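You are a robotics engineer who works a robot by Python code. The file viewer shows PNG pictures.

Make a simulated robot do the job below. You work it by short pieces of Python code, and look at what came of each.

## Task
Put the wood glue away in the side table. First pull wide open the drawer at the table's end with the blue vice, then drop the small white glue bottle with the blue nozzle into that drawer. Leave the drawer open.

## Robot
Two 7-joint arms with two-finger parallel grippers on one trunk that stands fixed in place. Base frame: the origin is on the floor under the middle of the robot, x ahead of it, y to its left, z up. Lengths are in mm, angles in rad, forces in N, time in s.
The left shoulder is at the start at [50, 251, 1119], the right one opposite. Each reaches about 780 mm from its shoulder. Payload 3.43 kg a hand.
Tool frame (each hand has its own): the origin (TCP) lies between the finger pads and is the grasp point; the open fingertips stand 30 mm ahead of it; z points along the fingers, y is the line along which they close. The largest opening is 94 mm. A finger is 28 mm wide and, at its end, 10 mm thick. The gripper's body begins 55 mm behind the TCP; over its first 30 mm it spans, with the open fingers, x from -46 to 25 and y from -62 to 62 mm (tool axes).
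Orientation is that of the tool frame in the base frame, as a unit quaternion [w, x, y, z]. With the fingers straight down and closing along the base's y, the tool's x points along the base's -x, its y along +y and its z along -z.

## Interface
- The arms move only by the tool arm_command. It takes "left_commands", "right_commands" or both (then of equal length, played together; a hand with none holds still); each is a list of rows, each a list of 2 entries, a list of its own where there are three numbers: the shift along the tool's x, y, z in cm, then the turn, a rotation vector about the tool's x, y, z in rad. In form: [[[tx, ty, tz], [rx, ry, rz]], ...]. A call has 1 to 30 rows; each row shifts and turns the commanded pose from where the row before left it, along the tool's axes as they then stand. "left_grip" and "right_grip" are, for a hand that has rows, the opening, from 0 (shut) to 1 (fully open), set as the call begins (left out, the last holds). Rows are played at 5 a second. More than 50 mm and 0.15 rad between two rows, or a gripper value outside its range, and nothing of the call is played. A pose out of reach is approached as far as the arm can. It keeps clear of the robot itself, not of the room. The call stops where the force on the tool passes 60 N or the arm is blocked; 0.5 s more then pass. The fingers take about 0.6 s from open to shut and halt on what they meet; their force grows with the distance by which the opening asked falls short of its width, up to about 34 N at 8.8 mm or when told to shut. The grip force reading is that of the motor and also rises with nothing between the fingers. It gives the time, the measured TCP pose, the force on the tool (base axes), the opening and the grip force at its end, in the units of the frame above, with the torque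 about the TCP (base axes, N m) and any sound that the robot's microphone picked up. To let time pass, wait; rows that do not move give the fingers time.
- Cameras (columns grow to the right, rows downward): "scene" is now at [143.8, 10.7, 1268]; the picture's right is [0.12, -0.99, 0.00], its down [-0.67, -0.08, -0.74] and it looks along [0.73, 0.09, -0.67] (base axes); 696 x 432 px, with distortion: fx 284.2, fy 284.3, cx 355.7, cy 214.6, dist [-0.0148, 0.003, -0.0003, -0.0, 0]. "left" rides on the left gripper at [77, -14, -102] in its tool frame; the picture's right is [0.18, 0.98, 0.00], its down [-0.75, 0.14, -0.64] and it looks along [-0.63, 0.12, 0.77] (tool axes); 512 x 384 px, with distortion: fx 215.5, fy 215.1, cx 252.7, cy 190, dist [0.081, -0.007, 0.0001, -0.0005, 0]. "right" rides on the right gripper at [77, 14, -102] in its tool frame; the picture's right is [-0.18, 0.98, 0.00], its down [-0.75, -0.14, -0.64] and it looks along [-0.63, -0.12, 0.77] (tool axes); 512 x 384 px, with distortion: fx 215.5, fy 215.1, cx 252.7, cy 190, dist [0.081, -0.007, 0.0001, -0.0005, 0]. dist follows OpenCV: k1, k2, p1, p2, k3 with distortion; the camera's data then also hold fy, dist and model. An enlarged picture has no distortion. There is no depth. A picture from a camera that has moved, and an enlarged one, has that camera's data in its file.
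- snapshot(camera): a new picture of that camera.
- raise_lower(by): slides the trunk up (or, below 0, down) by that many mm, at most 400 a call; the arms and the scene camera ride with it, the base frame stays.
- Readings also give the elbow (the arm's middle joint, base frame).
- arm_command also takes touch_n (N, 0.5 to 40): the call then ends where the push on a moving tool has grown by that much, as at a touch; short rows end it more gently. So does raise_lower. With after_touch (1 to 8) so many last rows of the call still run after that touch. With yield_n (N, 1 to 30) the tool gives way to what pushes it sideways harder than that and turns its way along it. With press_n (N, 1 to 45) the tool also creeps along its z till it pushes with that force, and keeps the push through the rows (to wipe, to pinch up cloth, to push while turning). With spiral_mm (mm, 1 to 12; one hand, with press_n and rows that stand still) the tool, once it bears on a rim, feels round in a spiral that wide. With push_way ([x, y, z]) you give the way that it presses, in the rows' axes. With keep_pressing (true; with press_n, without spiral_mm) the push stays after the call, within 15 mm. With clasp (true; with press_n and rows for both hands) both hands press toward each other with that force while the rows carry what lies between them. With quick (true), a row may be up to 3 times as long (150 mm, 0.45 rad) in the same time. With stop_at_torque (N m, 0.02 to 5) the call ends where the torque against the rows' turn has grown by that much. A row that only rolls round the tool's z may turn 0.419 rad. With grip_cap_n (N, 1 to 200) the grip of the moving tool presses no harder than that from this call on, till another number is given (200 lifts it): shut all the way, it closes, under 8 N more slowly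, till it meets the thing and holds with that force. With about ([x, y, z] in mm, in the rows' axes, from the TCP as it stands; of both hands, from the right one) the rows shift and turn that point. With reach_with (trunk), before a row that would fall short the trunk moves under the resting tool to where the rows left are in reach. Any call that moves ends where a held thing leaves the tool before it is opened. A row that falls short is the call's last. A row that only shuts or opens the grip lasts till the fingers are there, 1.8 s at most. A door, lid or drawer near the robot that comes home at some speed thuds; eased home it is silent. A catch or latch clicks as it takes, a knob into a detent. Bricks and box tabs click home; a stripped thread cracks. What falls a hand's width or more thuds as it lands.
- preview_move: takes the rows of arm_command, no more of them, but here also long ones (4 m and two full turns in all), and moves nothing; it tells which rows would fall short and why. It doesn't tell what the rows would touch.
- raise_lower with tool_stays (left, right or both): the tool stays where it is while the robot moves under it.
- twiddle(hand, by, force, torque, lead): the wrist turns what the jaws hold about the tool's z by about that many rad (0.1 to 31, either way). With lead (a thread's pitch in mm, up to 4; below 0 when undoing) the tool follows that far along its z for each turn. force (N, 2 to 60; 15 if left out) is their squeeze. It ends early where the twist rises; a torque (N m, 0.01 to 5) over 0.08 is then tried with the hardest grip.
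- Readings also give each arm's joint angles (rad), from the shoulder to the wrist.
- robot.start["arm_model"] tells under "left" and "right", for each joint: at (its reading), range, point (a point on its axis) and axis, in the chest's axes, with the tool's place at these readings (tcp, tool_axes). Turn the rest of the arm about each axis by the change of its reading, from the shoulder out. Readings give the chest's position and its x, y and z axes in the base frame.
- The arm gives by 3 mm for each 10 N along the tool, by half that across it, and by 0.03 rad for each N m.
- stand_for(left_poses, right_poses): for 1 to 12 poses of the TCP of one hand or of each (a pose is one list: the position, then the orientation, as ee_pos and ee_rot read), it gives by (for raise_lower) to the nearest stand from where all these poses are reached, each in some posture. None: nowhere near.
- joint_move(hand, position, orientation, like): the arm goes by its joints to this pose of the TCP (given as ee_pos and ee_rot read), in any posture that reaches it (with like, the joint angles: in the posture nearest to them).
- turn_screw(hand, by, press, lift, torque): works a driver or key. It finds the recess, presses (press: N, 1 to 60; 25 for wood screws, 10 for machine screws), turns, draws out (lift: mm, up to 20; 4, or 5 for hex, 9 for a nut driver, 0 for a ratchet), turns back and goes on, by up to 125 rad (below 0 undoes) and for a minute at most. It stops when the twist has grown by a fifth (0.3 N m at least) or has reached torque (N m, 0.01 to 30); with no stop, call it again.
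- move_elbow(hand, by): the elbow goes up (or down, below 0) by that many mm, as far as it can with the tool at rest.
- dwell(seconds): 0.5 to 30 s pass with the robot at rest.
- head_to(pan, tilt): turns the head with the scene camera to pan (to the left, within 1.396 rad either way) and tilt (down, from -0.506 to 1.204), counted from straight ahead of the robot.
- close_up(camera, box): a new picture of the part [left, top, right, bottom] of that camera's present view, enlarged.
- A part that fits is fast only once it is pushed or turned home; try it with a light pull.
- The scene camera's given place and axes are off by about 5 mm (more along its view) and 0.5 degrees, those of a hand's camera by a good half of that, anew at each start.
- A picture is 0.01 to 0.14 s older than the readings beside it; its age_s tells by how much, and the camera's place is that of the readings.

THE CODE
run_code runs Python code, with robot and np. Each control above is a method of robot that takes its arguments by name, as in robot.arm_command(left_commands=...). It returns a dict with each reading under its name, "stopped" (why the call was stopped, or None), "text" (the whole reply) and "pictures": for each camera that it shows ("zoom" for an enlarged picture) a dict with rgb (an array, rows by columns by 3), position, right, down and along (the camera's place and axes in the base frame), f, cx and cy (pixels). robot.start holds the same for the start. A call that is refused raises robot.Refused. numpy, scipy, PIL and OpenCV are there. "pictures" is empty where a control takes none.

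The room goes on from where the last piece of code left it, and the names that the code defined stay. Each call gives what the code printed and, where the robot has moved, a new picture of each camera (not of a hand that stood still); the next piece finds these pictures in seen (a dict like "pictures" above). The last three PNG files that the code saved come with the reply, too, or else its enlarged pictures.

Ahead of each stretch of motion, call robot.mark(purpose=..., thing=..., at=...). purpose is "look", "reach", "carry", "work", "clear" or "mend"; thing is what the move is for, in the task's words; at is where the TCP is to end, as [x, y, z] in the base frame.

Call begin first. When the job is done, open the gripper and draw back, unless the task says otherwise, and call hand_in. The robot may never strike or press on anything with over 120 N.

Request:
begin()

```text
The code runs in /workdir/runs/start0.
time_s: 0.0
left_ee_pos: [365.2, 374.3, 1179.4]
left_ee_rot: [0.001, 0.0, 1.0, 0.0]
left_ft_force: [-0.2, 0.1, 0.2]
left_moment: [-0.03, 0.0, -0.02]
left_width: 94.0
left_finger_force: 0.1
left_joint angles: [-0.175, 2.262, 0.522, 1.679, 2.286, -1.73, 0.415]
left_elbow: [96.7, 473.0, 1310.5]
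right_ee_pos: [342.5, -7.1, 1208.5]
right_ee_rot: [0.0, 0.0, 1.0, 0.001]
right_ft_force: [0.2, -0.1, -0.5]
right_moment: [-0.01, 0.02, -0.03]
right_width: 94.1
right_finger_force: 0.0
right_joint angles: [2.129, 0.122, -1.295, 1.414, -1.035, 1.951, -1.663]
right_elbow: [299.2, -268.8, 1281.7]
trunk travel left (down, up): [-335.0, 97.0]
chest position: [-0.4, 0.6, 1118.9]
chest axes: [[1.0, 0.0, 0.0], [0.0, 1.0, 0.0], [0.0, 0.0, 1.0]]
head pan, tilt: [0.124, 0.74]
at 0 s; pictures: scene, right, left
```

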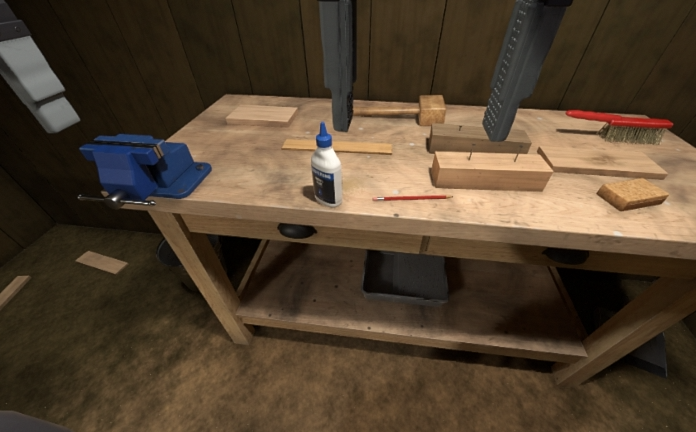

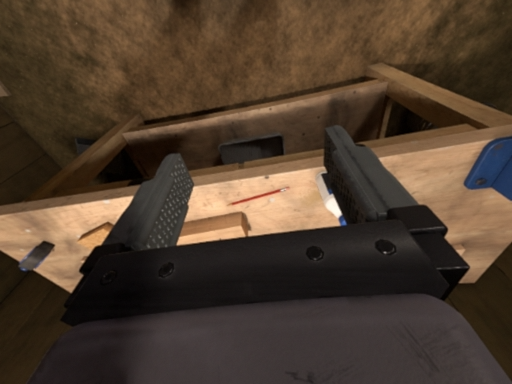

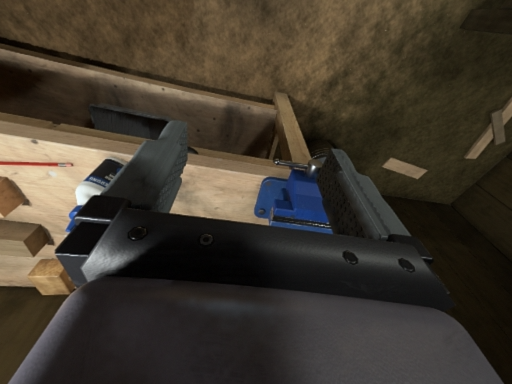

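```python
import numpy as np, cv2
from PIL import Image
S=robot.start
print(S.keys())
for k,p in S['pictures'].items():
    print(k,{a:(b if a!='rgb' else b.shape) for a,b in p.items()})
print(S['arm_model'])
z1=robot.close_up(camera='scene',box=[240,180,360,260])
print(z1['text'])
z2=robot.close_up(camera='scene',box=[270,110,400,215])
z3=robot.close_up(camera='scene',box=[60,120,460,360])
for i,z in enumerate([z1,z2,z3]):
    p=z['pictures']['zoom']; print({a:(b if a!='rgb' else b.shape) for a,b in p.items()})
```

```text
dict_keys(['stopped', 'text', 'time_s', 'left_ee_pos', 'left_ee_rot', 'left_ft_force', 'left_moment', 'left_width', 'left_finger_force', 'left_joint angles', 'left_elbow', 'right_ee_pos', 'right_ee_rot', 'right_ft_force', 'right_moment', 'right_width', 'right_finger_force', 'right_joint angles', 'right_elbow', 'trunk travel left (down, up)', 'chest position', 'chest axes', 'head pan, tilt', 'pictures', 'arm_model'])
scene {'position': array([ 143.8,   10.7, 1268. ]), 'right': array([ 0.1238, -0.9923,  0.    ]), 'down': array([-0.6686, -0.0834, -0.739 ]), 'along': array([ 0.7333,  0.0915, -0.6737]), 'f': 284.2, 'cx': 355.7, 'cy': 214.6, 'fy': 284.3, 'dist': array([-0.0148,  0.003 , -0.0003, -0.    ,  0.    ]), 'model': 'radial', 'age_s': 0.047, 'rgb': (432, 696, 3)}
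right {'position': array([ 263.3,    6.9, 1310.5]), 'right': array([0.1854, 0.9827, 0.0013]), 'down': array([ 0.7536, -0.143 ,  0.6415]), 'along': array([ 0.6306, -0.1179, -0.7671]), 'f': 215.5, 'cx': 252.7, 'cy': 190.0, 'fy': 215.1, 'dist': array([ 0.081 , -0.007 ,  0.0001, -0.0005,  0.    ]), 'model': 'radial', 'age_s': 0.03, 'rgb': (384, 512, 3)}
left {'position': array([ 288.6,  359.9, 1281.2]), 'right': array([-1.848e-01,  9.828e-01,  4.000e-04]), 'down': array([0.7543, 0.1416, 0.641 ]), 'along': array([ 0.6299,  0.1189, -0.7675]), 'f': 215.5, 'cx': 252.7, 'cy': 190.0, 'fy': 215.1, 'dist': array([ 0.081 , -0.007 ,  0.0001, -0.0005,  0.    ]), 'model': 'radial', 'age_s': 0.044, 'rgb': (384, 512, 3)}
{'left': {'at': [-0.17506, 2.26195, 0.52203, 1.67831, 2.28725, -1.73014, 0.41591], 'range': [[-1.15192, 2.96706], [-0.40143, 2.56563], [-2.56563, 2.56563], [0.03491, 2.51327], [-2.86234, 2.86234], [-2.00713, 2.00713], [-3.00197, 3.00197]], 'point': [[50.0, 186.7, 0.0], [50.0, 251.1, 0.0], [59.9, 319.9, 56.0], [101.5, 474.1, 191.4], [188.9, 452.0, 218.9], [365.8, 373.9, 250.0], [365.8, 373.9, 195.0]], 'axis': [[0.0, -1.0, 0.0], [0.9847, 0.0, -0.1742], [-0.111, -0.7705, -0.6277], [0.3747, 0.5525, -0.7445], [-0.9032, 0.3988, -0.1587], [-0.4039, -0.9148, -0.0001], [0.0, -0.0001, 1.0]], 'slides': [False, False, False, False, False, False, False], 'tcp': [365.8, 373.9, 60.0], 'tool_axes': [[-1.0, -0.0001, 0.0], [-0.0001, 1.0, 0.0001], [0.0, 0.0001, -1.0]]}, 'right': {'at': [2.13017, 0.122, -1.29434, 1.41337, -1.03498, 1.95093, -1.66382], 'range': [[-1.15192, 2.96706], [-0.40143, 2.56563], [-2.56563, 2.56563], [0.03491, 2.51327], [-2.86234, 2.86234], [-2.00713, 2.00713], [-3.00197, 3.00197]], 'point': [[50.0, -186.7, 0.0], [50.0, -251.1, 0.0], [125.1, -262.0, 47.0], [299.5, -268.2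, 162.6], [324.2, -188.5, 206.4], [341.2, -7.5, 279.3], [341.3, -7.4, 224.3]], 'axis': [[0.0, -1.0, 0.0], [0.5306, 0.0, -0.8476], [0.8413, -0.1216, 0.5266], [-0.5386, -0.2709, 0.7978], [0.0868, 0.924, 0.3724], [-0.9956, 0.0937, -0.0003], [0.0005, 0.0014, -1.0]], 'slides': [False, False, False, False, False, False, False], 'tcp': [341.3, -7.2, 89.3], 'tool_axes': [[-1.0, 0.0007, -0.0005], [0.0007, 1.0, 0.0014], [0.0005, 0.0014, -1.0]]}}
5.42 times; it has an f, cx and cy of its own
{'position': array([ 143.8,   10.7, 1268. ]), 'right': array([ 0.1238, -0.9923,  0.    ]), 'down': array([-0.6686, -0.0834, -0.739 ]), 'along': array([ 0.7333,  0.0915, -0.6737]), 'f': 1539.3, 'cx': 650.3, 'cy': 187.7, 'age_s': 0.047, 'rgb': (434, 696, 3)}
{'position': array([ 143.8,   10.7, 1268. ]), 'right': array([ 0.1238, -0.9923,  0.    ]), 'down': array([-0.6686, -0.0834, -0.739 ]), 'along': array([ 0.7333,  0.0915, -0.6737]), 'f': 1172.1, 'cx': 433.5, 'cy': 432.4, 'age_s': 0.047, 'rgb': (434, 696, 3)}
{'position': array([ 143.8,   10.7, 1268. ]), 'right': array([ 0.1238, -0.9923,  0.    ]), 'down': array([-0.6686, -0.0834, -0.739 ]), 'along': array([ 0.7333,  0.0915, -0.6737]), 'f': 488.3, 'cx': 515.8, 'cy': 172.4, 'age_s': 0.047, 'rgb': (434, 696, 3)}
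at 0 s; pictures: 002_zoom.png, 003_zoom.png, 004_zoom.png
```

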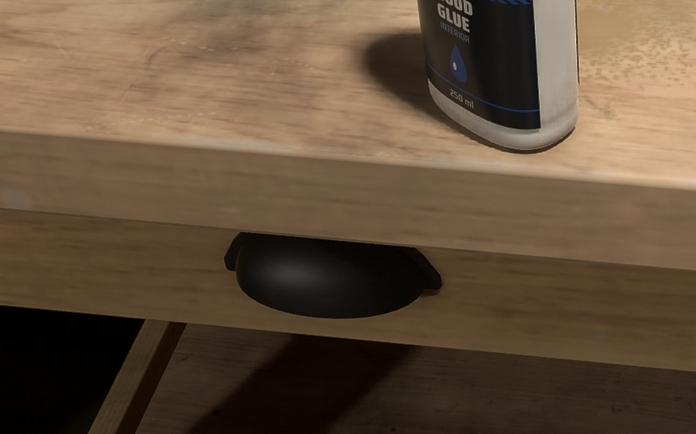

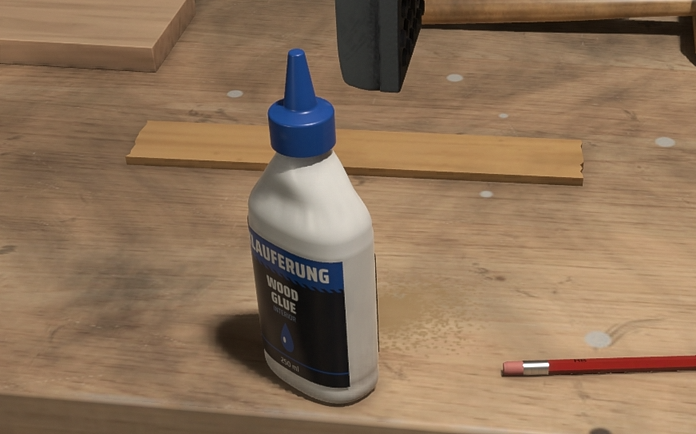

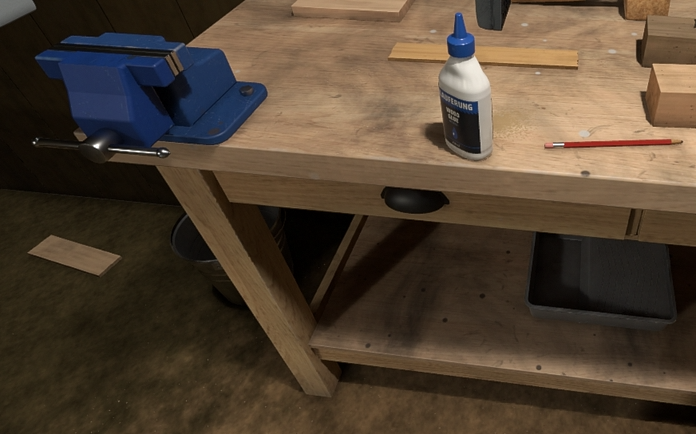

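```python
def ray(p,u,v):
    if 'dist' in p and p['dist'] is not None:
        K=np.array([[p['f'],0,p['cx']],[0,p.get('fy',p['f']),p['cy']],[0,0,1]])
        x,y=cv2.undistortPoints(np.array([[[u,v]]],float),K,np.array(p['dist'],float))[0,0]
    else:
        x=(u-p['cx'])/p['f'];y=(v-p['cy'])/p.get('fy',p['f'])
    d=x*np.array(p['right'])+y*np.array(p['down'])+np.array(p['along'])
    return np.array(p['position'],float),d/np.linalg.norm(d)
def onz(p,u,v,z):
    o,d=ray(p,u,v); return o+d*(z-o[2])/d[2]
def onplane(p,u,v,P,n):
    o,d=ray(p,u,v); return o+d*(np.dot(P-o,n))/np.dot(d,n)
def tri(*obs):
    A=np.zeros((3,3));b=np.zeros(3);R=[]
    for p,u,v in obs:
        o,d=ray(p,u,v);M=np.eye(3)-np.outer(d,d);A+=M;b+=M@o;R.append((o,M))
    X=np.linalg.solve(A,b)
    return X,[round(float(np.linalg.norm(M@(X-o))),1) for o,M in R]
def proj(p,X):
    d=np.array(X,float)-p['position'];x=d@p['right']/(d@p['along']);y=d@p['down']/(d@p['along'])
    if 'dist' in p and p['dist'] is not None:
        k1,k2,p1,p2,k3=p['dist'];r2=x*x+y*y;s=1+k1*r2+k2*r2*r2
        x,y=x*s+2*p1*x*y+p2*(r2+2*x*x),y*s+p1*(r2+2*y*y)+2*p2*x*y
    return np.array([p['cx']+p['f']*x,p['cy']+p.get('fy',p['f'])*y])
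def zoom(cam,box):
    return robot.close_up(camera=cam,box=box)['pictures']['zoom']
np.set_printoptions(precision=1,suppress=True)
Z1,Z2,Z3=[z['pictures']['zoom'] for z in (z1,z2,z3)]
ZR=zoom('right',[200,130,360,240])
ZL=zoom('left',[0,110,170,240])
ZS=zoom('scene',[360,140,560,265])
```

```text
at 0 s; pictures: 005_zoom.png, 006_zoom.png, 007_zoom.png
```

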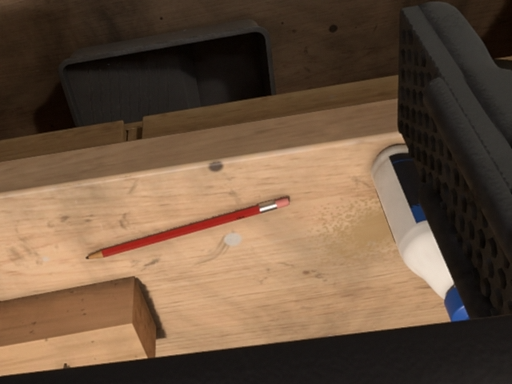

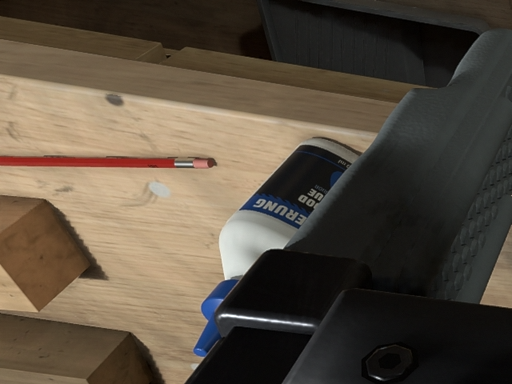

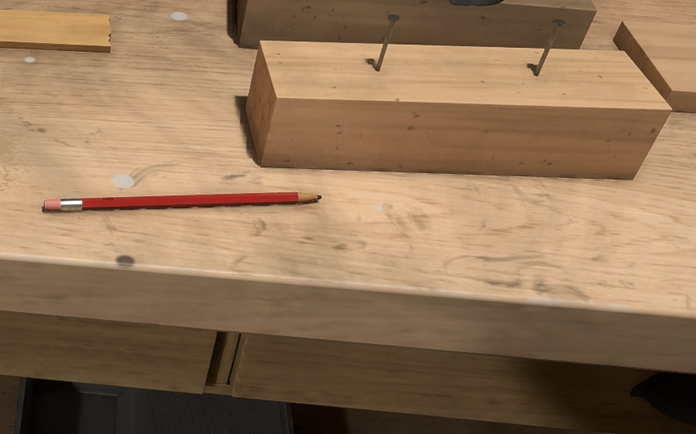

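```python
print('white',tri((ZR,232.5,239.5),(ZL,159,189.5),(ZS,123,181)))
print('dark',tri((ZR,215.5,166.5),(ZL,114,99.5),(ZS,125,260.5)))
print('ferrule',tri((ZR,268,206.5),(ZL,184,162.5),(ZS,71,205)))
print('tip',tri((ZL,198,354),(Z2,296,51)))
print('drawer L bottom right corner',tri((ZR,142,116),(ZL,184,47),(ZS,204,393)))
print('drawer R bottom left corner',tri((ZR,123,121),(ZL,160,41.5),(ZS,230,397)))
```

```text
white (array([658.6, -15.2, 876.5]), [4.0, 2.2, 1.9])
dark (array([581.4, -18.1, 876.1]), [3.8, 2.3, 1.5])
ferrule (array([623.6,  17. , 881.8]), [4.1, 2.0, 2.2])
tip (array([ 612.2,  128.2, 1051.6]), [0.3, 0.3])
drawer L bottom right corner (array([633.1, -92. , 703.5]), [3.3, 2.1, 1.2])
drawer R bottom left corner (array([ 632.3, -111.6,  704.3]), [5.5, 3.3, 2.3])
at 0 s; pictures: none, as the robot has not moved
```

```python
sc=S['pictures']['scene']
for nm,p,uv in [('edge',Z1,(0,131)),('edge',Z1,(696,188)),('edge',ZS,(0,255)),('edge',ZS,(696,315)),('edgeR',ZR,(0,192)),('edgeR',ZR,(395,133)),('edgeL',ZL,(0,76)),('edgeL',ZL,(370,133))]:
    print(nm,onz(p,*uv,876))
for z in (704,730,750):
  print(z)
  for nm,p,uv in [('db',Z1,(0,304)),('db',Z1,(696,369)),('db',ZS,(0,374)),('db',ZS,(204,393)),('dbR',ZR,(142,116)),('dbR',ZR,(395,77)),('dbL',ZL,(184,47)),('dbL',ZL,(420,86))]:
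    print(nm,onz(p,*uv,z))
Za=zoom('scene',[150,190,270,265]);Zb=zoom('scene',[500,225,620,300]);Zc=zoom('left',[180,110,330,220])
```

```text
edge [571.7 322.2 876. ]
edge [572.5  46.8 876. ]
edge [575.   55.8 876. ]
edge [ 573.5 -335.6  876. ]
edgeR [ 579.1 -189.6  876. ]
edgeR [580.3 118.  876. ]
edgeL [573.6 -85.9 876. ]
edgeL [573.9 152.4 876. ]
704
db [631.2 400.7 704. ]
db [631.8  49.4 704. ]
db [630.8  60.4 704. ]
db [631.1 -92.  704. ]
dbR [636.6 -91.7 704. ]
dbR [638.9 160.9 704. ]
dbL [630.3 -91.2 704. ]
dbL [631.  120.7 704. ]
730
db [608.8 382.7 730. ]
db [609.3  47.6 730. ]
db [608.3  58.1 730. ]
db [608.6 -87.3 730. ]
dbR [620.6 -87.5 730. ]
dbR [622.8 154.3 730. ]
dbL [614.9 -70.9 730. ]
dbL [615.5 131.5 730. ]
750
db [591.5 368.9 750. ]
db [592.   46.3 750. ]
db [591.   56.4 750. ]
db [591.3 -83.7 750. ]
dbR [608.3 -84.2 750. ]
dbR [610.4 149.2 750. ]
dbL [603.1 -55.3 750. ]
dbL [603.7 139.8 750. ]
at 0 s; pictures: 008_zoom.png, 009_zoom.png, 010_zoom.png
```

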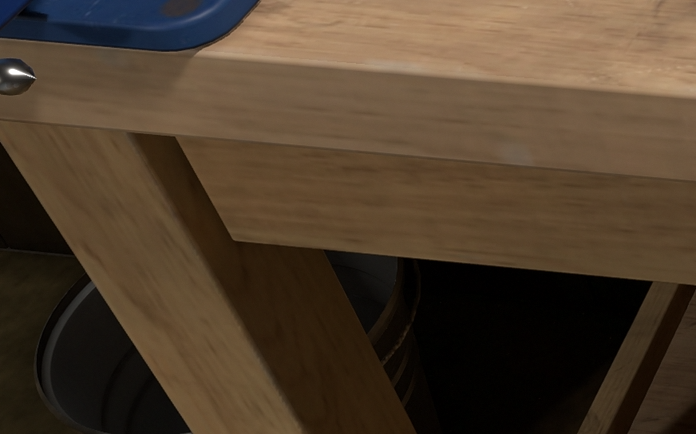

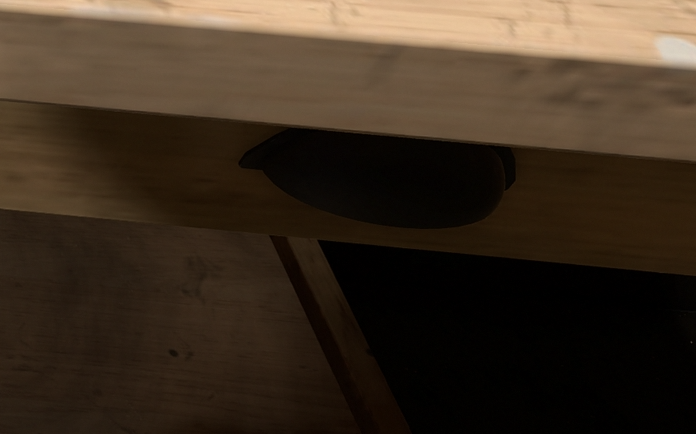

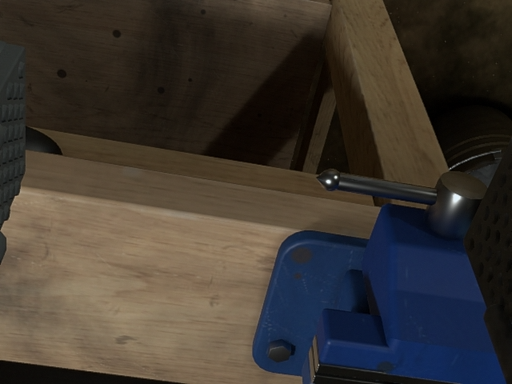

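```python
ex=np.array([1.,0,0])
def onx(p,u,v,x): return onplane(p,u,v,np.array([x,0,0.]),ex)
print('table underside',onx(Z1,0,208,573),onx(Z1,696,268,573))
print('drawer left bottom',onx(Za,233,240,631),onx(Za,176,137,631))
print('flange',onx(Z1,225,266,629),onx(Z1,441,290,629),onx(Z1,240,233,629),onx(Z1,415,248,629))
print('flangeR',onx(Zb,240,166,629),onx(Zb,514,183,629))
for z in (750,755,760,765): print(z,onz(Z1,335,318,z),onz(Z1,237,272,z),onz(Z1,424,293,z))
print('vice handle',tri((Zc,318,178),(Za,36,77)), tri((Zc,462,185),(Z3,93,153)))
print('bottle base',[onz(Z1,*uv,876) for uv in [(429,90),(440,112),(480,139),(520,152),(550,149),(572,133),(579,113)]])
def enh(p,name,g=0.45):
    a=(np.array(p['rgb'])/255.)**g*255
    Image.fromarray(a.astype(np.uint8)).save(name)
Zh=zoom('scene',[265,205,330,250]);enh(Zh,'h.png')
enh(Zb,'hb.png')
Zbt=zoom('scene',[295,115,360,212]); enh(Zbt,'b.png',0.8)
```

```text
table underside [573.  336.1 831.6] [573.   46.  832.6]
drawer left bottom [631.  535.2 704.2] [631.  534.6 771.3]
flange [629.  274.4 749.1] [629.  170.2 746.1] [629.  262.7 772.2] [629.  179.9 772.6]
flangeR [ 629.  -374.7  746.2] [ 629.  -479.1  750.9]
750 [602.1 213.1 750. ] [625. 267. 750.] [622.5 176.4 750. ]
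755 [597.6 211.2 755. ] [620.4 264.5 755. ] [617.9 174.8 755. ]
760 [593.2 209.2 760. ] [615.7 262.1 760. ] [613.3 173.2 760. ]
765 [588.8 207.3 765. ] [611.1 259.6 765. ] [608.7 171.6 765. ]
vice handle (array([506.6, 441.4, 919.5]), [0.8, 0.8]) (array([494. , 522.9, 922. ]), [0.3, 0.3])
bottle base [array([617.8, 160.5, 876. ]), array([604.6, 152.9, 876. ]), array([590.3, 133.6, 876. ]), array([584.6, 116.6, 876. ]), array([587.8, 105.4, 876. ]), array([598.4,  98.5, 876. ]), array([610.9,  97.7, 876. ])]
at 0 s; pictures: h.png, hb.png, b.png
```

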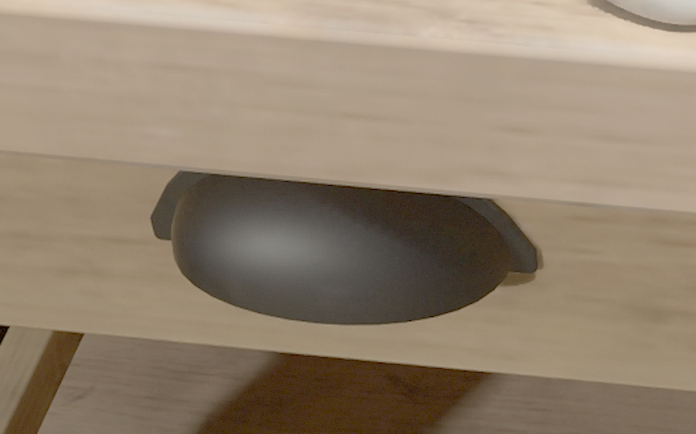

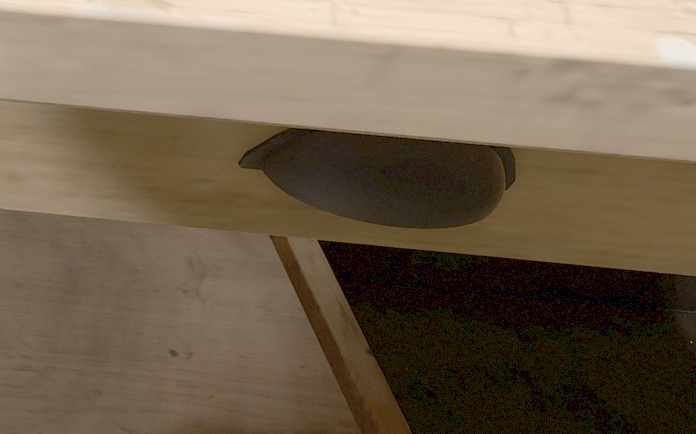

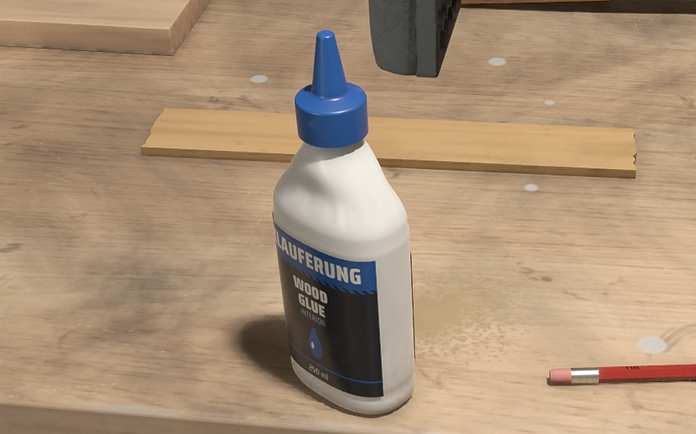

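```python
from scipy.spatial.transform import Rotation as Ro, Slerp
from scipy.optimize import least_squares
AM=S['arm_model']
def fk(hand,q,chest):
    m=AM[hand];R=np.eye(3);t=np.zeros(3);pts=[]
    for i in range(7):
        p=np.array(m['point'][i]);a=np.array(m['axis'][i]);a=a/np.linalg.norm(a)
        pts.append(R@p+t+chest)
        Ri=Ro.from_rotvec(a*(q[i]-m['at'][i])).as_matrix()
        t=R@(p-Ri@p)+t;R=R@Ri
    return R@np.array(m['tcp'])+t+chest,R@np.array(m['tool_axes']).T,np.array(pts)
def q2R(q): return Ro.from_quat([q[1],q[2],q[3],q[0]]).as_matrix()
def R2q(R):
    x,y,z,w=Ro.from_matrix(R).as_quat(); return [float(w),float(x),float(y),float(z)]
def Rzx(z,x):
    z=np.array(z,float);z/=np.linalg.norm(z);x=np.array(x,float);x-=z*(x@z);x/=np.linalg.norm(x)
    return np.column_stack([x,np.cross(z,x),z])
def ik(hand,P,R,chest,q0,w=3.):
    rg=np.array(AM[hand]['range']);q0=np.clip(q0,rg[:,0]+.03,rg[:,1]-.03)
    def f(q):
        p,r,_=fk(hand,q,chest)
        return np.r_[p-P,300*Ro.from_matrix(r@R.T).as_rotvec(),w*(q-q0)]
    s=least_squares(f,q0,bounds=(rg[:,0]+.02,rg[:,1]-.02))
    return s.x,np.linalg.norm(s.fun[:6])
np.set_printoptions(precision=2,suppress=True,linewidth=160)
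for th in (35,45,55):
  t=np.radians(th)
  for sx in (1,-1):
    R=Rzx([np.sin(t),0,np.cos(t)],[0,sx,0])
    for xe in (330,270,220):
        r=robot.stand_for(left_poses=[[x,222,738]+R2q(R) for x in (595,500,400,xe)])
        print(th,sx,xe,r['text'][:200])
```

```text
35 1 330 by: -300.0
35 1 270 by: -300.0
35 1 220 by: -300.0
35 -1 330 by: -300.0
35 -1 270 by: -300.0
35 -1 220 by: None
45 1 330 by: -300.0
45 1 270 by: -300.0
45 1 220 by: -300.0
45 -1 330 by: -300.0
45 -1 270 by: -300.0
45 -1 220 by: -200.0
55 1 330 by: -300.0
55 1 270 by: -200.0
55 1 220 by: -200.0
55 -1 330 by: -300.0
55 -1 270 by: -200.0
55 -1 220 by: None
at 0 s; pictures: scene
```

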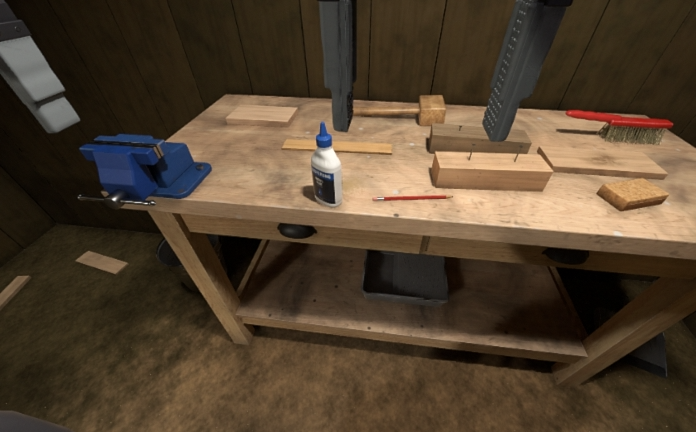

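```python
print('table back',onz(sc,225,95,876))
rng=np.random.default_rng(0)
rg=np.array(AM['left']['range'])
def margin(q): return np.minimum(q-rg[:,0],rg[:,1]-q).min()
for dz in (-250,-300):
 ch=np.array([0,0,1119.+dz])
 for th in (45,55):
  t=np.radians(th)
  for sx in (1,-1):
    R=Rzx([np.sin(t),0,np.cos(t)],[0,sx,0])
    for q0 in ([0.3,0.6,0,1.2,2.3,1.2,0],[0.3,0.6,0,1.2,-0.5,-1.2,0]):
        q=np.array(q0,float);print('dz',dz,'th',th,'sx',sx)
        for x in (595,450,330,250):
            q,e=ik('left',np.array([x,222,738.]),R,ch,q,w=1.)
            print('   ',x,q,round(e,1),'elbow',fk('left',q,ch)[2][3].round(),round(margin(q),2))
```

```text
table back [1183.93  645.86  876.  ]
dz -250 th 45 sx 1
    595 [ 0.5   0.36 -0.66  1.3   0.99  0.92 -2.19] 0.0 elbow [200. 344. 629.] 0.76
    450 [ 0.06  0.53 -0.59  1.89  1.03  0.94 -2.43] 0.0 elbow [ 82. 391. 608.] 0.57
    330 [-0.3   0.67 -0.61  2.19  0.94  1.1  -2.53] 0.0 elbow [ -6. 427. 634.] 0.32
    250 [-0.54  0.77 -0.68  2.3   0.79  1.27 -2.56] 0.0 elbow [-51. 448. 669.] 0.21
dz -250 th 45 sx 1
    595 [ 0.68  0.5  -1.03  1.3  -1.81 -1.12  0.85] 0.0 elbow [227. 380. 667.] 0.88
    450 [ 0.37  0.76 -1.04  1.89 -1.79 -1.26  0.56] 0.0 elbow [141. 445. 661.] 0.63
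    330 [ 0.12  0.92 -1.13  2.19 -1.95 -1.44  0.41] 0.0 elbow [ 82. 477. 677.] 0.32
    250 [-0.06  0.99 -1.24  2.3  -2.16 -1.57  0.33] 0.0 elbow [ 46. 489. 689.] 0.21
dz -250 th 45 sx -1
    595 [ 0.64  0.48 -0.95  1.3   1.27  1.08  0.86] 0.0 elbow [222. 375. 659.] 0.88
    450 [ 0.3   0.73 -0.95  1.89  1.3   1.21  0.58] 0.0 elbow [130. 438. 651.] 0.63
    330 [ 0.04  0.89 -1.03  2.19  1.16  1.39  0.44] 0.0 elbow [ 67. 472. 669.] 0.32
    250 [-0.15  0.97 -1.14  2.3   0.96  1.53  0.36] 0.0 elbow [ 31. 486. 686.] 0.21
dz -250 th 45 sx -1
    595 [ 0.57  0.43 -0.8   1.3  -2.   -1.   -2.24] 0.0 elbow [211. 361. 643.] 0.76
    450 [ 0.17  0.65 -0.77  1.89 -1.95 -1.08 -2.51] 0.0 elbow [106. 419. 629.] 0.49
    330 [-0.14  0.81 -0.82  2.19 -2.07 -1.25 -2.64] 0.0 elbow [ 33. 456. 652.] 0.32
    250 [-0.34  0.89 -0.91  2.3  -2.25 -1.41 -2.69] 0.0 elbow [ -5. 473. 678.] 0.21
dz -250 th 55 sx 1
    595 [ 0.45  0.41 -0.63  1.49  1.24  0.73 -2.43] 0.0 elbow [185. 358. 625.] 0.57
    450 [ 0.    0.56 -0.56  2.03  1.29  0.81 -2.66] 0.0 elbow [ 68. 401. 611.] 0.34
    330 [-0.36  0.72 -0.61  2.32  1.14  1.01 -2.7 ] 0.0 elbow [-16. 438. 646.] 0.2
    250 [-0.6   0.83 -0.71  2.41  0.93  1.21 -2.69] 0.0 elbow [-57. 461. 686.] 0.1
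dz -250 th 55 sx 1
    595 [ 0.6   0.54 -0.91  1.49 -1.65 -0.92  0.66] 0.0 elbow [208. 392. 658.] 0.95
    450 [ 0.26  0.78 -0.92  2.03 -1.63 -1.11  0.42] 0.0 elbow [119. 449. 657.] 0.49
    330 [-0.02  0.94 -1.02  2.32 -1.82 -1.32  0.33] 0.0 elbow [ 57. 481. 679.] 0.2
    250 [-0.21  1.01 -1.15  2.41 -2.06 -1.47  0.28] 0.0 elbow [ 22. 493. 697.] 0.1
dz -250 th 55 sx -1
    595 [ 0.56  0.52 -0.84  1.49  1.44  0.88  0.67] 0.0 elbow [202. 385. 651.] 0.92
    450 [ 0.2   0.74 -0.84  2.03  1.47  1.05  0.43] 0.0 elbow [108. 442. 647.] 0.49
    330 [-0.09  0.91 -0.93  2.32  1.29  1.26  0.34] 0.0 elbow [ 43. 476. 673.] 0.2
    250 [-0.29  0.98 -1.05  2.41  1.06  1.42  0.31] 0.0 elbow [  8. 489. 695.] 0.1
dz -250 th 55 sx -1
    595 [ 0.3   0.04 -0.14  1.49  0.35  0.43  1.24] 0.0 elbow [156. 259. 590.] 0.44
    450 [-0.19  0.04 -0.13  2.03  0.33  0.37  1.19] 0.0 elbow [ 14. 261. 573.] 0.44
    330 [-0.63  0.1  -0.17  2.32  0.3   0.53  1.18] 0.0 elbow [-109.  278.  618.] 0.2
    250 [-0.96  0.17 -0.21  2.41  0.24  0.77  1.19] 0.0 elbow [-179.  298.  683.] 0.1
dz -300 th 45 sx 1
    595 [ 0.51  0.38 -0.59  1.45  1.07  0.78 -2.31] 0.0 elbow [203. 350. 582.] 0.7
    450 [ 0.06  0.51 -0.5   2.03  1.14  0.78 -2.56] 0.0 elbow [ 84. 387. 556.] 0.44
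    330 [-0.32  0.65 -0.52  2.35  1.02  0.94 -2.63] 0.0 elbow [-11. 423. 583.] 0.16
    250 [-0.59  0.77 -0.6   2.48  0.83  1.14 -2.65] 0.0 elbow [-60. 450. 626.] 0.03
dz -300 th 45 sx 1
    595 [ 0.69  0.54 -0.94  1.45 -1.74 -1.01  0.74] 0.0 elbow [227. 391. 624.] 0.94
    450 [ 0.37  0.79 -0.94  2.03 -1.7  -1.16  0.45] 0.0 elbow [141. 452. 618.] 0.48
    330 [ 0.11  0.96 -1.04  2.35 -1.87 -1.35  0.31] 0.0 elbow [ 80. 485. 636.] 0.16
    250 [-0.08  1.03 -1.17  2.48 -2.11 -1.47  0.24] 0.0 elbow [ 44. 498. 651.] 0.03
dz -300 th 45 sx -1
    595 [ 0.66  0.52 -0.88  1.45  1.35  0.97  0.75] 0.0 elbow [223. 385. 616.] 0.92
    450 [ 0.31  0.76 -0.86  2.03  1.41  1.1   0.46] 0.0 elbow [132. 444. 607.] 0.48
    330 [ 0.03  0.93 -0.94  2.35  1.25  1.29  0.33] 0.0 elbow [ 67. 479. 628.] 0.16
    250 [-0.17  1.01 -1.07  2.48  1.01  1.43  0.27] 0.0 elbow [ 30. 494. 647.] 0.03
dz -300 th 45 sx -1
    595 [ 0.59  0.46 -0.75  1.45 -1.9  -0.89 -2.37] 0.0 elbow [214. 372. 601.] 0.63
    450 [ 0.19  0.67 -0.7   2.03 -1.83 -0.97 -2.65] 0.0 elbow [111. 425. 585.] 0.35
    330 [-0.13  0.84 -0.76  2.35 -1.97 -1.16 -2.76] 0.0 elbow [ 36. 463. 609.] 0.16
    250 [-0.36  0.94 -0.87  2.48 -2.19 -1.32 -2.8 ] 0.0 elbow [ -4. 482. 638.] 0.03
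dz -300 th 55 sx 1
    595 [ 0.55  0.51 -0.72  1.61  1.54  0.75 -2.64] 0.0 elbow [202. 384. 600.] 0.36
    450 [ 0.17  0.72 -0.69  2.16  1.6   0.91 -2.88] 0.0 elbow [105. 437. 592.] 0.12
    330 [-0.16  0.89 -0.77  2.48  1.39  1.13 -2.93] 0.0 elbow [ 33. 473. 621.] 0.04
    250 [-0.57  0.82 -0.7   2.49  0.96  1.16 -2.76] 23.6 elbow [-51. 460. 631.] 0.02
dz -300 th 55 sx 1
    595 [ 0.6   0.55 -0.8   1.61 -1.55 -0.81  0.5 ] 0.0 elbow [209. 395. 611.] 0.9
    450 [ 0.25  0.78 -0.79  2.16 -1.5  -1.    0.27] 0.0 elbow [118. 450. 607.] 0.35
    330 [-0.05  0.95 -0.89  2.48 -1.72 -1.21  0.2 ] 0.0 elbow [ 53. 484. 632.] 0.04
    250 [-0.38  0.94 -0.9   2.49 -2.1  -1.3   0.29] 23.7 elbow [ -9. 481. 639.] 0.02
dz -300 th 55 sx -1
    595 [ 0.57  0.52 -0.74  1.61  1.56  0.77  0.5 ] 0.0 elbow [204. 388. 603.] 0.9
    450 [ 0.2   0.74 -0.72  2.16  1.61  0.94  0.26] 0.0 elbow [109. 441. 597.] 0.35
    330 [-0.13  0.91 -0.81  2.48  1.4   1.16  0.21] 0.0 elbow [ 39. 477. 625.] 0.04
    250 [-0.54  0.84 -0.73  2.49  0.98  1.18  0.37] 23.6 elbow [-44. 464. 632.] 0.02
dz -300 th 55 sx -1
    595 [ 0.33  0.01 -0.1   1.61  0.41  0.26  1.15] 0.0 elbow [165. 252. 544.] 0.41
    450 [-0.14 -0.01 -0.1   2.16  0.39  0.18  1.11] 0.0 elbow [ 28. 246. 522.] 0.35
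    330 [-0.61  0.07 -0.16  2.48  0.36  0.34  1.1 ] 0.0 elbow [-103.  267.  563.] 0.04
    250 [-0.94  0.1  -0.2   2.49  0.16  0.69  1.24] 23.6 elbow [-178.  278.  628.] 0.02
at 0 s; pictures: none, as the robot has not moved
```

```python
t=np.radians(42);Rd=Rzx([np.sin(t),0,np.cos(t)],[0,-1,0])
q0=np.array(S['left_joint angles'])
ch=np.array([0,0,1119.-250])
for P in ([480,222,660.],[510,222,665.]):
    qg,e=ik('left',np.array(P),Rd,ch,np.array([0.35,0.6,-0.9,1.6,1.3,1.15,0.6]),w=1.)
    print(qg,e)
    for s in np.linspace(0,1,11):
        p,r,pts=fk('left',q0+(qg-q0)*s,ch)
        print(round(s,1),p.round(),r[:,2],r[:,0],'elbow',pts[3].round(),'wrist',pts[5].round())
```

```text
[ 0.35  0.56 -1.    1.46  1.12  1.35  0.85] 0.0032011173042033204
0.0 [366. 374. 929.] [ 0.  0. -1.] [-1.  0. -0.] elbow [ 101.  474. 1060.] wrist [ 366.  374. 1119.]
0.1 [417. 425. 894.] [ 0.27 -0.13 -0.95] [-0.95 -0.21 -0.24] elbow [  87.  506. 1020.] wrist [ 365.  450. 1075.]
0.2 [461. 475. 854.] [ 0.52 -0.18 -0.84] [-0.81 -0.42 -0.41] elbow [ 77. 529. 974.] wrist [ 362.  509. 1013.]
0.3 [494. 516. 809.] [ 0.71 -0.17 -0.68] [-0.63 -0.58 -0.51] elbow [ 71. 544. 924.] wrist [359. 548. 939.]
0.4 [520. 539. 760.] [ 0.85 -0.13 -0.51] [-0.44 -0.7  -0.56] elbow [ 70. 549. 871.] wrist [358. 564. 857.]
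0.5 [538. 538. 712.] [ 0.94 -0.09 -0.32] [-0.27 -0.78 -0.56] elbow [ 74. 544. 819.] wrist [359. 554. 773.]
0.6 [550. 509. 671.] [ 0.99 -0.06 -0.13] [-0.12 -0.84 -0.53] elbow [ 83. 530. 769.] wrist [362. 521. 695.]
0.7 [554. 456. 643.] [ 0.99 -0.06  0.09] [-0.01 -0.89 -0.45] elbow [ 96. 508. 724.] wrist [365. 467. 627.]
0.8 [546. 384. 633.] [ 0.95 -0.06  0.31] [ 0.05 -0.94 -0.34] elbow [112. 477. 684.] wrist [366. 395. 574.]
0.9 [523. 302. 640.] [ 0.84 -0.05  0.54] [ 0.06 -0.98 -0.19] elbow [131. 439. 652.] wrist [363. 311. 537.]
1.0 [480. 222. 660.] [0.67 0.   0.74] [ 0. -1. -0.] elbow [150. 396. 628.] wrist [353. 222. 519.]
[ 0.42  0.52 -1.    1.36  1.13  1.32  0.89] 0.004288455663583785
0.0 [366. 374. 929.] [ 0.  0. -1.] [-1.  0. -0.] elbow [ 101.  474. 1060.] wrist [ 366.  374. 1119.]
0.1 [418. 427. 897.] [ 0.28 -0.14 -0.95] [-0.94 -0.23 -0.25] elbow [  86.  506. 1019.] wrist [ 364.  453. 1077.]
0.2 [461. 481. 861.] [ 0.53 -0.18 -0.83] [-0.79 -0.45 -0.42] elbow [ 75. 530. 972.] wrist [ 360.  516. 1017.]
0.3 [496. 526. 817.] [ 0.73 -0.16 -0.67] [-0.6  -0.62 -0.51] elbow [ 70. 544. 920.] wrist [357. 557. 943.]
0.4 [522. 553. 768.] [ 0.86 -0.11 -0.49] [-0.4  -0.74 -0.54] elbow [ 70. 549. 867.] wrist [358. 574. 861.]
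0.5 [542. 555. 718.] [ 0.95 -0.06 -0.31] [-0.22 -0.82 -0.53] elbow [ 77. 543. 814.] wrist [362. 565. 777.]
0.6 [558. 528. 676.] [ 0.99 -0.02 -0.12] [-0.07 -0.87 -0.49] elbow [ 88. 528. 764.] wrist [369. 531. 698.]
0.7 [567. 473. 647.] [ 1.   -0.01  0.09] [ 0.03 -0.91 -0.42] elbow [105. 503. 719.] wrist [378. 475. 629.]
0.8 [566. 398. 636.] [ 0.95 -0.02  0.31] [ 0.08 -0.95 -0.31] elbow [125. 470. 681.] wrist [385. 401. 577.]
0.9 [548. 310. 643.] [ 0.84 -0.02  0.54] [ 0.08 -0.98 -0.17] elbow [147. 430. 651.] wrist [388. 315. 541.]
1.0 [510. 222. 665.] [0.67 0.   0.74] [ 0. -1. -0.] elbow [170. 385. 630.] wrist [383. 222. 524.]
at 0 s; pictures: none, as the robot has not moved
```

```python
robot.mark(purpose='reach',thing='drawer pull at the vice end',at=[365,374,929])
r=robot.raise_lower(by=-250)
print(r['text']);last=r
Zh2=zoom('scene',[240,90,360,170]);enh(Zh2,'h.png',0.6)
```

```text
time_s: 3.7
left_ee_pos: [366.0, 374.6, 931.5]
left_ee_rot: [0.001, 0.0, 1.0, 0.0]
left_ft_force: [-1.1, 0.0, 0.6]
left_moment: [0.03, -0.01, -0.03]
left_width: 94.0
left_finger_force: 0.1
left_joint angles: [-0.175, 2.264, 0.522, 1.677, 2.288, -1.73, 0.415]
left_elbow: [103.1, 472.8, 1063.5]
right_ee_pos: [342.1, -7.3, 960.5]
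right_ee_rot: [0.0, 0.0, 1.0, 0.001]
right_ft_force: [0.2, 0.4, 0.0]
right_moment: [-0.01, -0.03, 0.03]
right_width: 94.1
right_finger_force: 0.2
right_joint angles: [2.129, 0.122, -1.293, 1.412, -1.037, 1.951, -1.665]
right_elbow: [300.3, -268.4, 1032.4]
trunk travel left (down, up): [-85.0, 347.0]
chest position: [0.3, -0.4, 870.3]
chest axes: [[1.0, 0.0, 0.0], [0.0, 1.0, 0.0], [0.0, 0.0, 1.0]]
head pan, tilt: [0.124, 0.74]
at 4 s; pictures: scene, right, left, h.png
```

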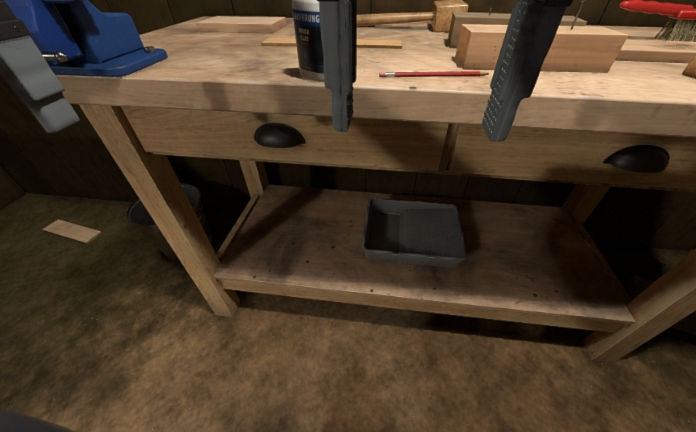

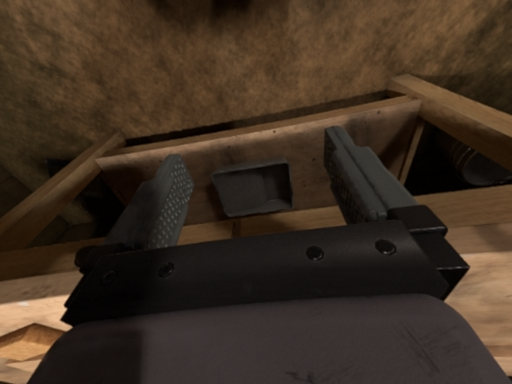

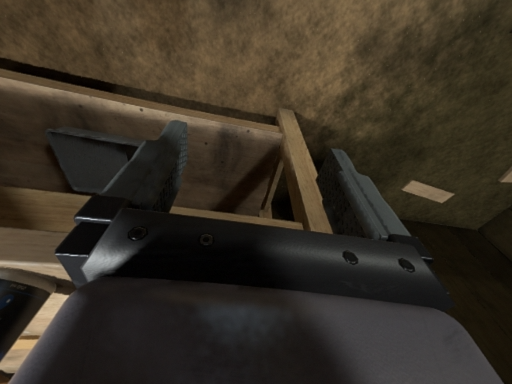

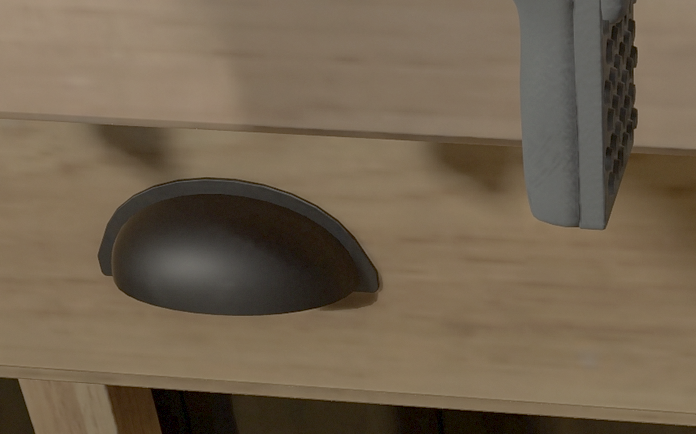

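```python
print('flange L',tri((Zh,155,237),(Zh2,103,274)))
print('flange R',tri((Zh,535,272),(Zh2,376,291)))
print('shell R',tri((Zh,510,271),(Zh2,354,291)))
print('top',onx(Zh2,208,179,629),onx(Zh2,210,194,629))
for z in (744,747,750): print(z,onz(Zh2,230,315,z),onz(Zh,335,324,z))
print('drawer bottom',onx(Zh2,0,366,631),onx(Zh2,0,378,633),'under',onx(Zh2,0,119,574))
def pose(r,h='left'): return np.array(r[h+'_ee_pos'],float),q2R(r[h+'_ee_rot'])
def rows_from(poses,P0,R0):
    rows=[]
    for P,R in poses:
        rows.append([list(map(float,R0.T@(P-P0)/10)),list(map(float,Ro.from_matrix(R0.T@R).as_rotvec()))]);P0,R0=P,R
    return rows
def rowmax(rows): return max(np.linalg.norm(a)*10 for a,b in rows),max(np.linalg.norm(b) for a,b in rows)
ch=np.array(last['chest position'])
q0=np.array(last['left_joint angles'])
Ppre=np.array([545,222,688.])
qg,e=ik('left',Ppre,Rd,ch,np.array([0.35,0.6,-0.9,1.6,1.3,1.15,0.6]),w=1.)
bump=np.array([0,0,-0.25,0.6,0,0,0])
for s in np.linspace(0,1,11):
    q=q0+(qg-q0)*s+bump*4*s*(1-s)
    p,r_,pts=fk('left',q,ch)
    print(round(s,1),q,p.round(),r_[:,2],r_[:,0],'elbow',pts[3].round(),'wrist',pts[5].round())
```

```text
flange L (array([627.39, 272.7 , 749.06]), [0.4, 0.4])
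flange R (array([626.65, 169.89, 749.54]), [0.0, 0.0])
shell R (array([626.04, 177.13, 749.46]), [0.7, 0.7])
top [629.   225.46 787.33] [629.   225.84 781.84]
744 [613.02 220.48 744.  ] [607.07 218.91 744.  ]
747 [607.88 218.19 747.  ] [604.42 217.72 747.  ]
750 [602.75 215.89 750.  ] [601.77 216.53 750.  ]
drawer bottom [631.   326.72 704.54] [633.   329.68 697.72] under [574.   263.45 829.06]
0.0 [-0.17  2.26  0.52  1.68  2.29 -1.73  0.41] [366. 373. 931.] [ 0.  0. -1.] [-1.  0. -0.] elbow [ 102.  473. 1062.] wrist [ 366.  373. 1121.]
0.1 [-0.11  2.09  0.28  1.86  2.18 -1.43  0.46] [378. 393. 840.] [ 0.1  -0.11 -0.99] [-0.99 -0.09 -0.09] elbow [  86.  507. 1019.] wrist [ 359.  415. 1028.]
0.2 [-0.04  1.91  0.06  1.99  2.06 -1.13  0.51] [388. 382. 765.] [ 0.23 -0.27 -0.94] [-0.97 -0.17 -0.19] elbow [ 74. 531. 969.] wrist [344. 433. 942.]
0.3 [ 0.03  1.73 -0.14  2.07  1.95 -0.83  0.56] [404. 350. 714.] [ 0.39 -0.43 -0.81] [-0.92 -0.29 -0.28] elbow [ 69. 545. 916.] wrist [330. 433. 869.]
0.4 [ 0.1   1.55 -0.32  2.1   1.84 -0.54  0.61] [427. 311. 689.] [ 0.55 -0.56 -0.62] [-0.83 -0.43 -0.35] elbow [ 70. 548. 861.] wrist [322. 418. 807.]
0.5 [ 0.17  1.38 -0.48  2.09  1.72 -0.24  0.66] [455. 278. 684.] [ 0.7  -0.62 -0.37] [-0.72 -0.6  -0.36] elbow [ 79. 541. 808.] wrist [322. 395. 754.]
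0.6 [ 0.24  1.2  -0.62  2.03  1.61  0.06  0.71] [484. 256. 689.] [ 0.81 -0.58 -0.09] [-0.57 -0.75 -0.32] elbow [ 94. 524. 759.] wrist [330. 366. 707.]
0.7 [ 0.31  1.02 -0.74  1.92  1.5   0.36  0.76] [511. 245. 696.] [ 0.87 -0.46  0.17] [-0.42 -0.87 -0.25] elbow [115. 498. 716.] wrist [346. 333. 664.]
0.8 [ 0.37  0.85 -0.84  1.76  1.39  0.66  0.81] [532. 239. 698.] [ 0.87 -0.3   0.39] [-0.26 -0.95 -0.15] elbow [139. 464. 681.] wrist [367. 296. 623.]
0.9 [ 0.44  0.67 -0.92  1.55  1.27  0.96  0.86] [544. 233. 695.] [ 0.8  -0.13  0.59] [-0.12 -0.99 -0.06] elbow [166. 423. 655.] wrist [392. 258. 584.]
1.0 [ 0.51  0.49 -0.98  1.3   1.16  1.26  0.91] [545. 222. 688.] [0.67 0.   0.74] [ 0. -1. -0.] elbow [192. 376. 640.] wrist [418. 222. 547.]
at 4 s; pictures: none, as the robot has not moved
```

```python
def resample(fn,dmax=42.,amax=0.13,n=None,ease=True):
    ss=np.linspace(0,1,401);ps=[fn(s) for s in ss]
    c=np.r_[0,np.cumsum([max(np.linalg.norm(b[0]-a[0])/dmax,np.linalg.norm(Ro.from_matrix(a[1].T@b[1]).as_rotvec())/amax) for a,b in zip(ps,ps[1:])])]
    N=n or int(np.ceil(c[-1]+(2 if ease else 0)))
    w=np.ones(N)
    if ease and N>=4: w[[0,-1]]=0.35;w[[1,-2]]=0.7
    u=np.cumsum(w)/w.sum()*c[-1]
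    return [fn(s) for s in np.interp(u,c,ss)]
P0,R0=pose(last)
bump=np.array([0,0,-0.15,0.55,0,0,0])
pa,ra,_=fk('left',q0,ch)
def fn(s):
    p,r_,_=fk('left',q0+(qg-q0)*s+bump*4*s*(1-s),ch)
    return p+(1-s)*(P0-pa),r_
path=resample(fn);rows=rows_from(path,P0,R0);print(len(rows),rowmax(rows))
print(np.array([p for p,_ in path]).round())
r=robot.preview_move(left_commands=rows);print(r)
```

```text
23 (np.float64(41.55778995694405), np.float64(0.12878028013510479))
[[369. 379. 918.]
 [375. 387. 891.]
 [385. 392. 850.]
 [395. 390. 813.]
 [405. 383. 784.]
 [415. 373. 762.]
 [426. 360. 746.]
 [437. 348. 734.]
 [449. 335. 727.]
 [461. 323. 722.]
 [473. 313. 720.]
 [484. 304. 719.]
 [496. 296. 719.]
 [507. 289. 719.]
 [517. 284. 720.]
 [527. 279. 719.]
 [535. 274. 717.]
 [542. 268. 714.]
 [547. 261. 710.]
 [550. 251. 704.]
 [550. 239. 696.]
 [547. 228. 691.]
 [545. 222. 688.]]
{'stopped': None, 'text': 'every row is in reach', 'every row is in reach': '', 'pictures': {}}
at 4 s; pictures: scene
```

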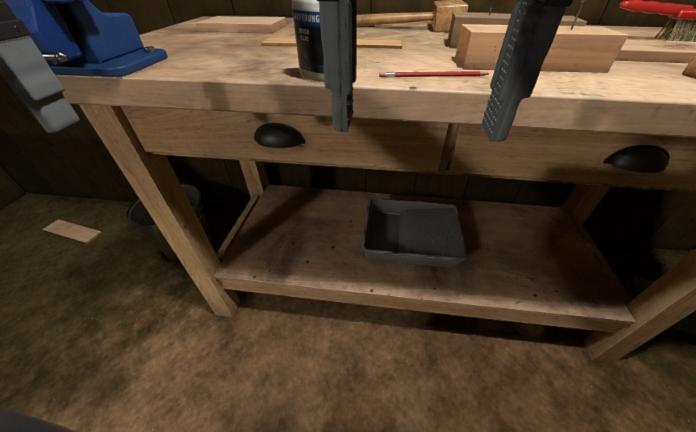

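```python
Ppre=np.array([551.5,221.3,700.])
qg,e=ik('left',Ppre,Rd,ch,np.array([0.35,0.6,-0.9,1.6,1.3,1.15,0.6]),w=0.3)
bump=np.array([0,0,-0.22,0.58,0,0,0])
path=resample(fn);path[-1]=(Ppre,Rd);rows=rows_from(path,P0,R0);print(len(rows),rowmax(rows))
print(robot.preview_move(left_commands=rows)['text'])
robot.mark(purpose='reach',thing='drawer pull at the vice end',at=Ppre.tolist())
last=robot.arm_command(left_commands=rows,left_grip=0.26)
print(last['text'])
Zl=zoom('left',[170,70,350,205]);enh(Zl,'l.png',0.5)
Zs=zoom('scene',[205,105,345,192]);enh(Zs,'s.png',0.6)
```

```text
24 (np.float64(40.63208321679633), np.float64(0.12589313237692426))
every row is in reach
time_s: 9.3
left_ee_pos: [551.8, 220.2, 697.4]
left_ee_rot: [0.661, -0.254, 0.254, -0.659]
left_ft_force: [0.6, 0.6, -0.2]
left_moment: [0.01, 0.03, -0.02]
left_width: 24.3
left_finger_force: 0.0
left_joint angles: [0.396, 0.386, -0.707, 1.319, 0.934, 1.084, 0.981]
left_elbow: [172.6, 352.8, 617.0]
right_ee_pos: [342.0, -7.5, 960.2]
right_ee_rot: [0.0, 0.0, 1.0, 0.001]
right_ft_force: [0.2, 0.4, -0.3]
right_moment: [0.02, -0.02, 0.03]
right_width: 94.1
right_finger_force: 0.1
right_joint angles: [2.131, 0.12, -1.293, 1.41, -1.035, 1.953, -1.665]
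right_elbow: [301.0, -267.5, 1032.3]
left joints allow a turn about the tool's z of: [3.84, -2.094]
trunk travel left (down, up): [-85.0, 347.0]
chest position: [-0.0, 0.7, 868.8]
chest axes: [[1.0, 0.0, 0.0], [0.0, 1.0, 0.0], [0.0, 0.0, 1.0]]
head pan, tilt: [0.124, 0.74]
at 9 s; pictures: scene, left, l.png, s.png
```

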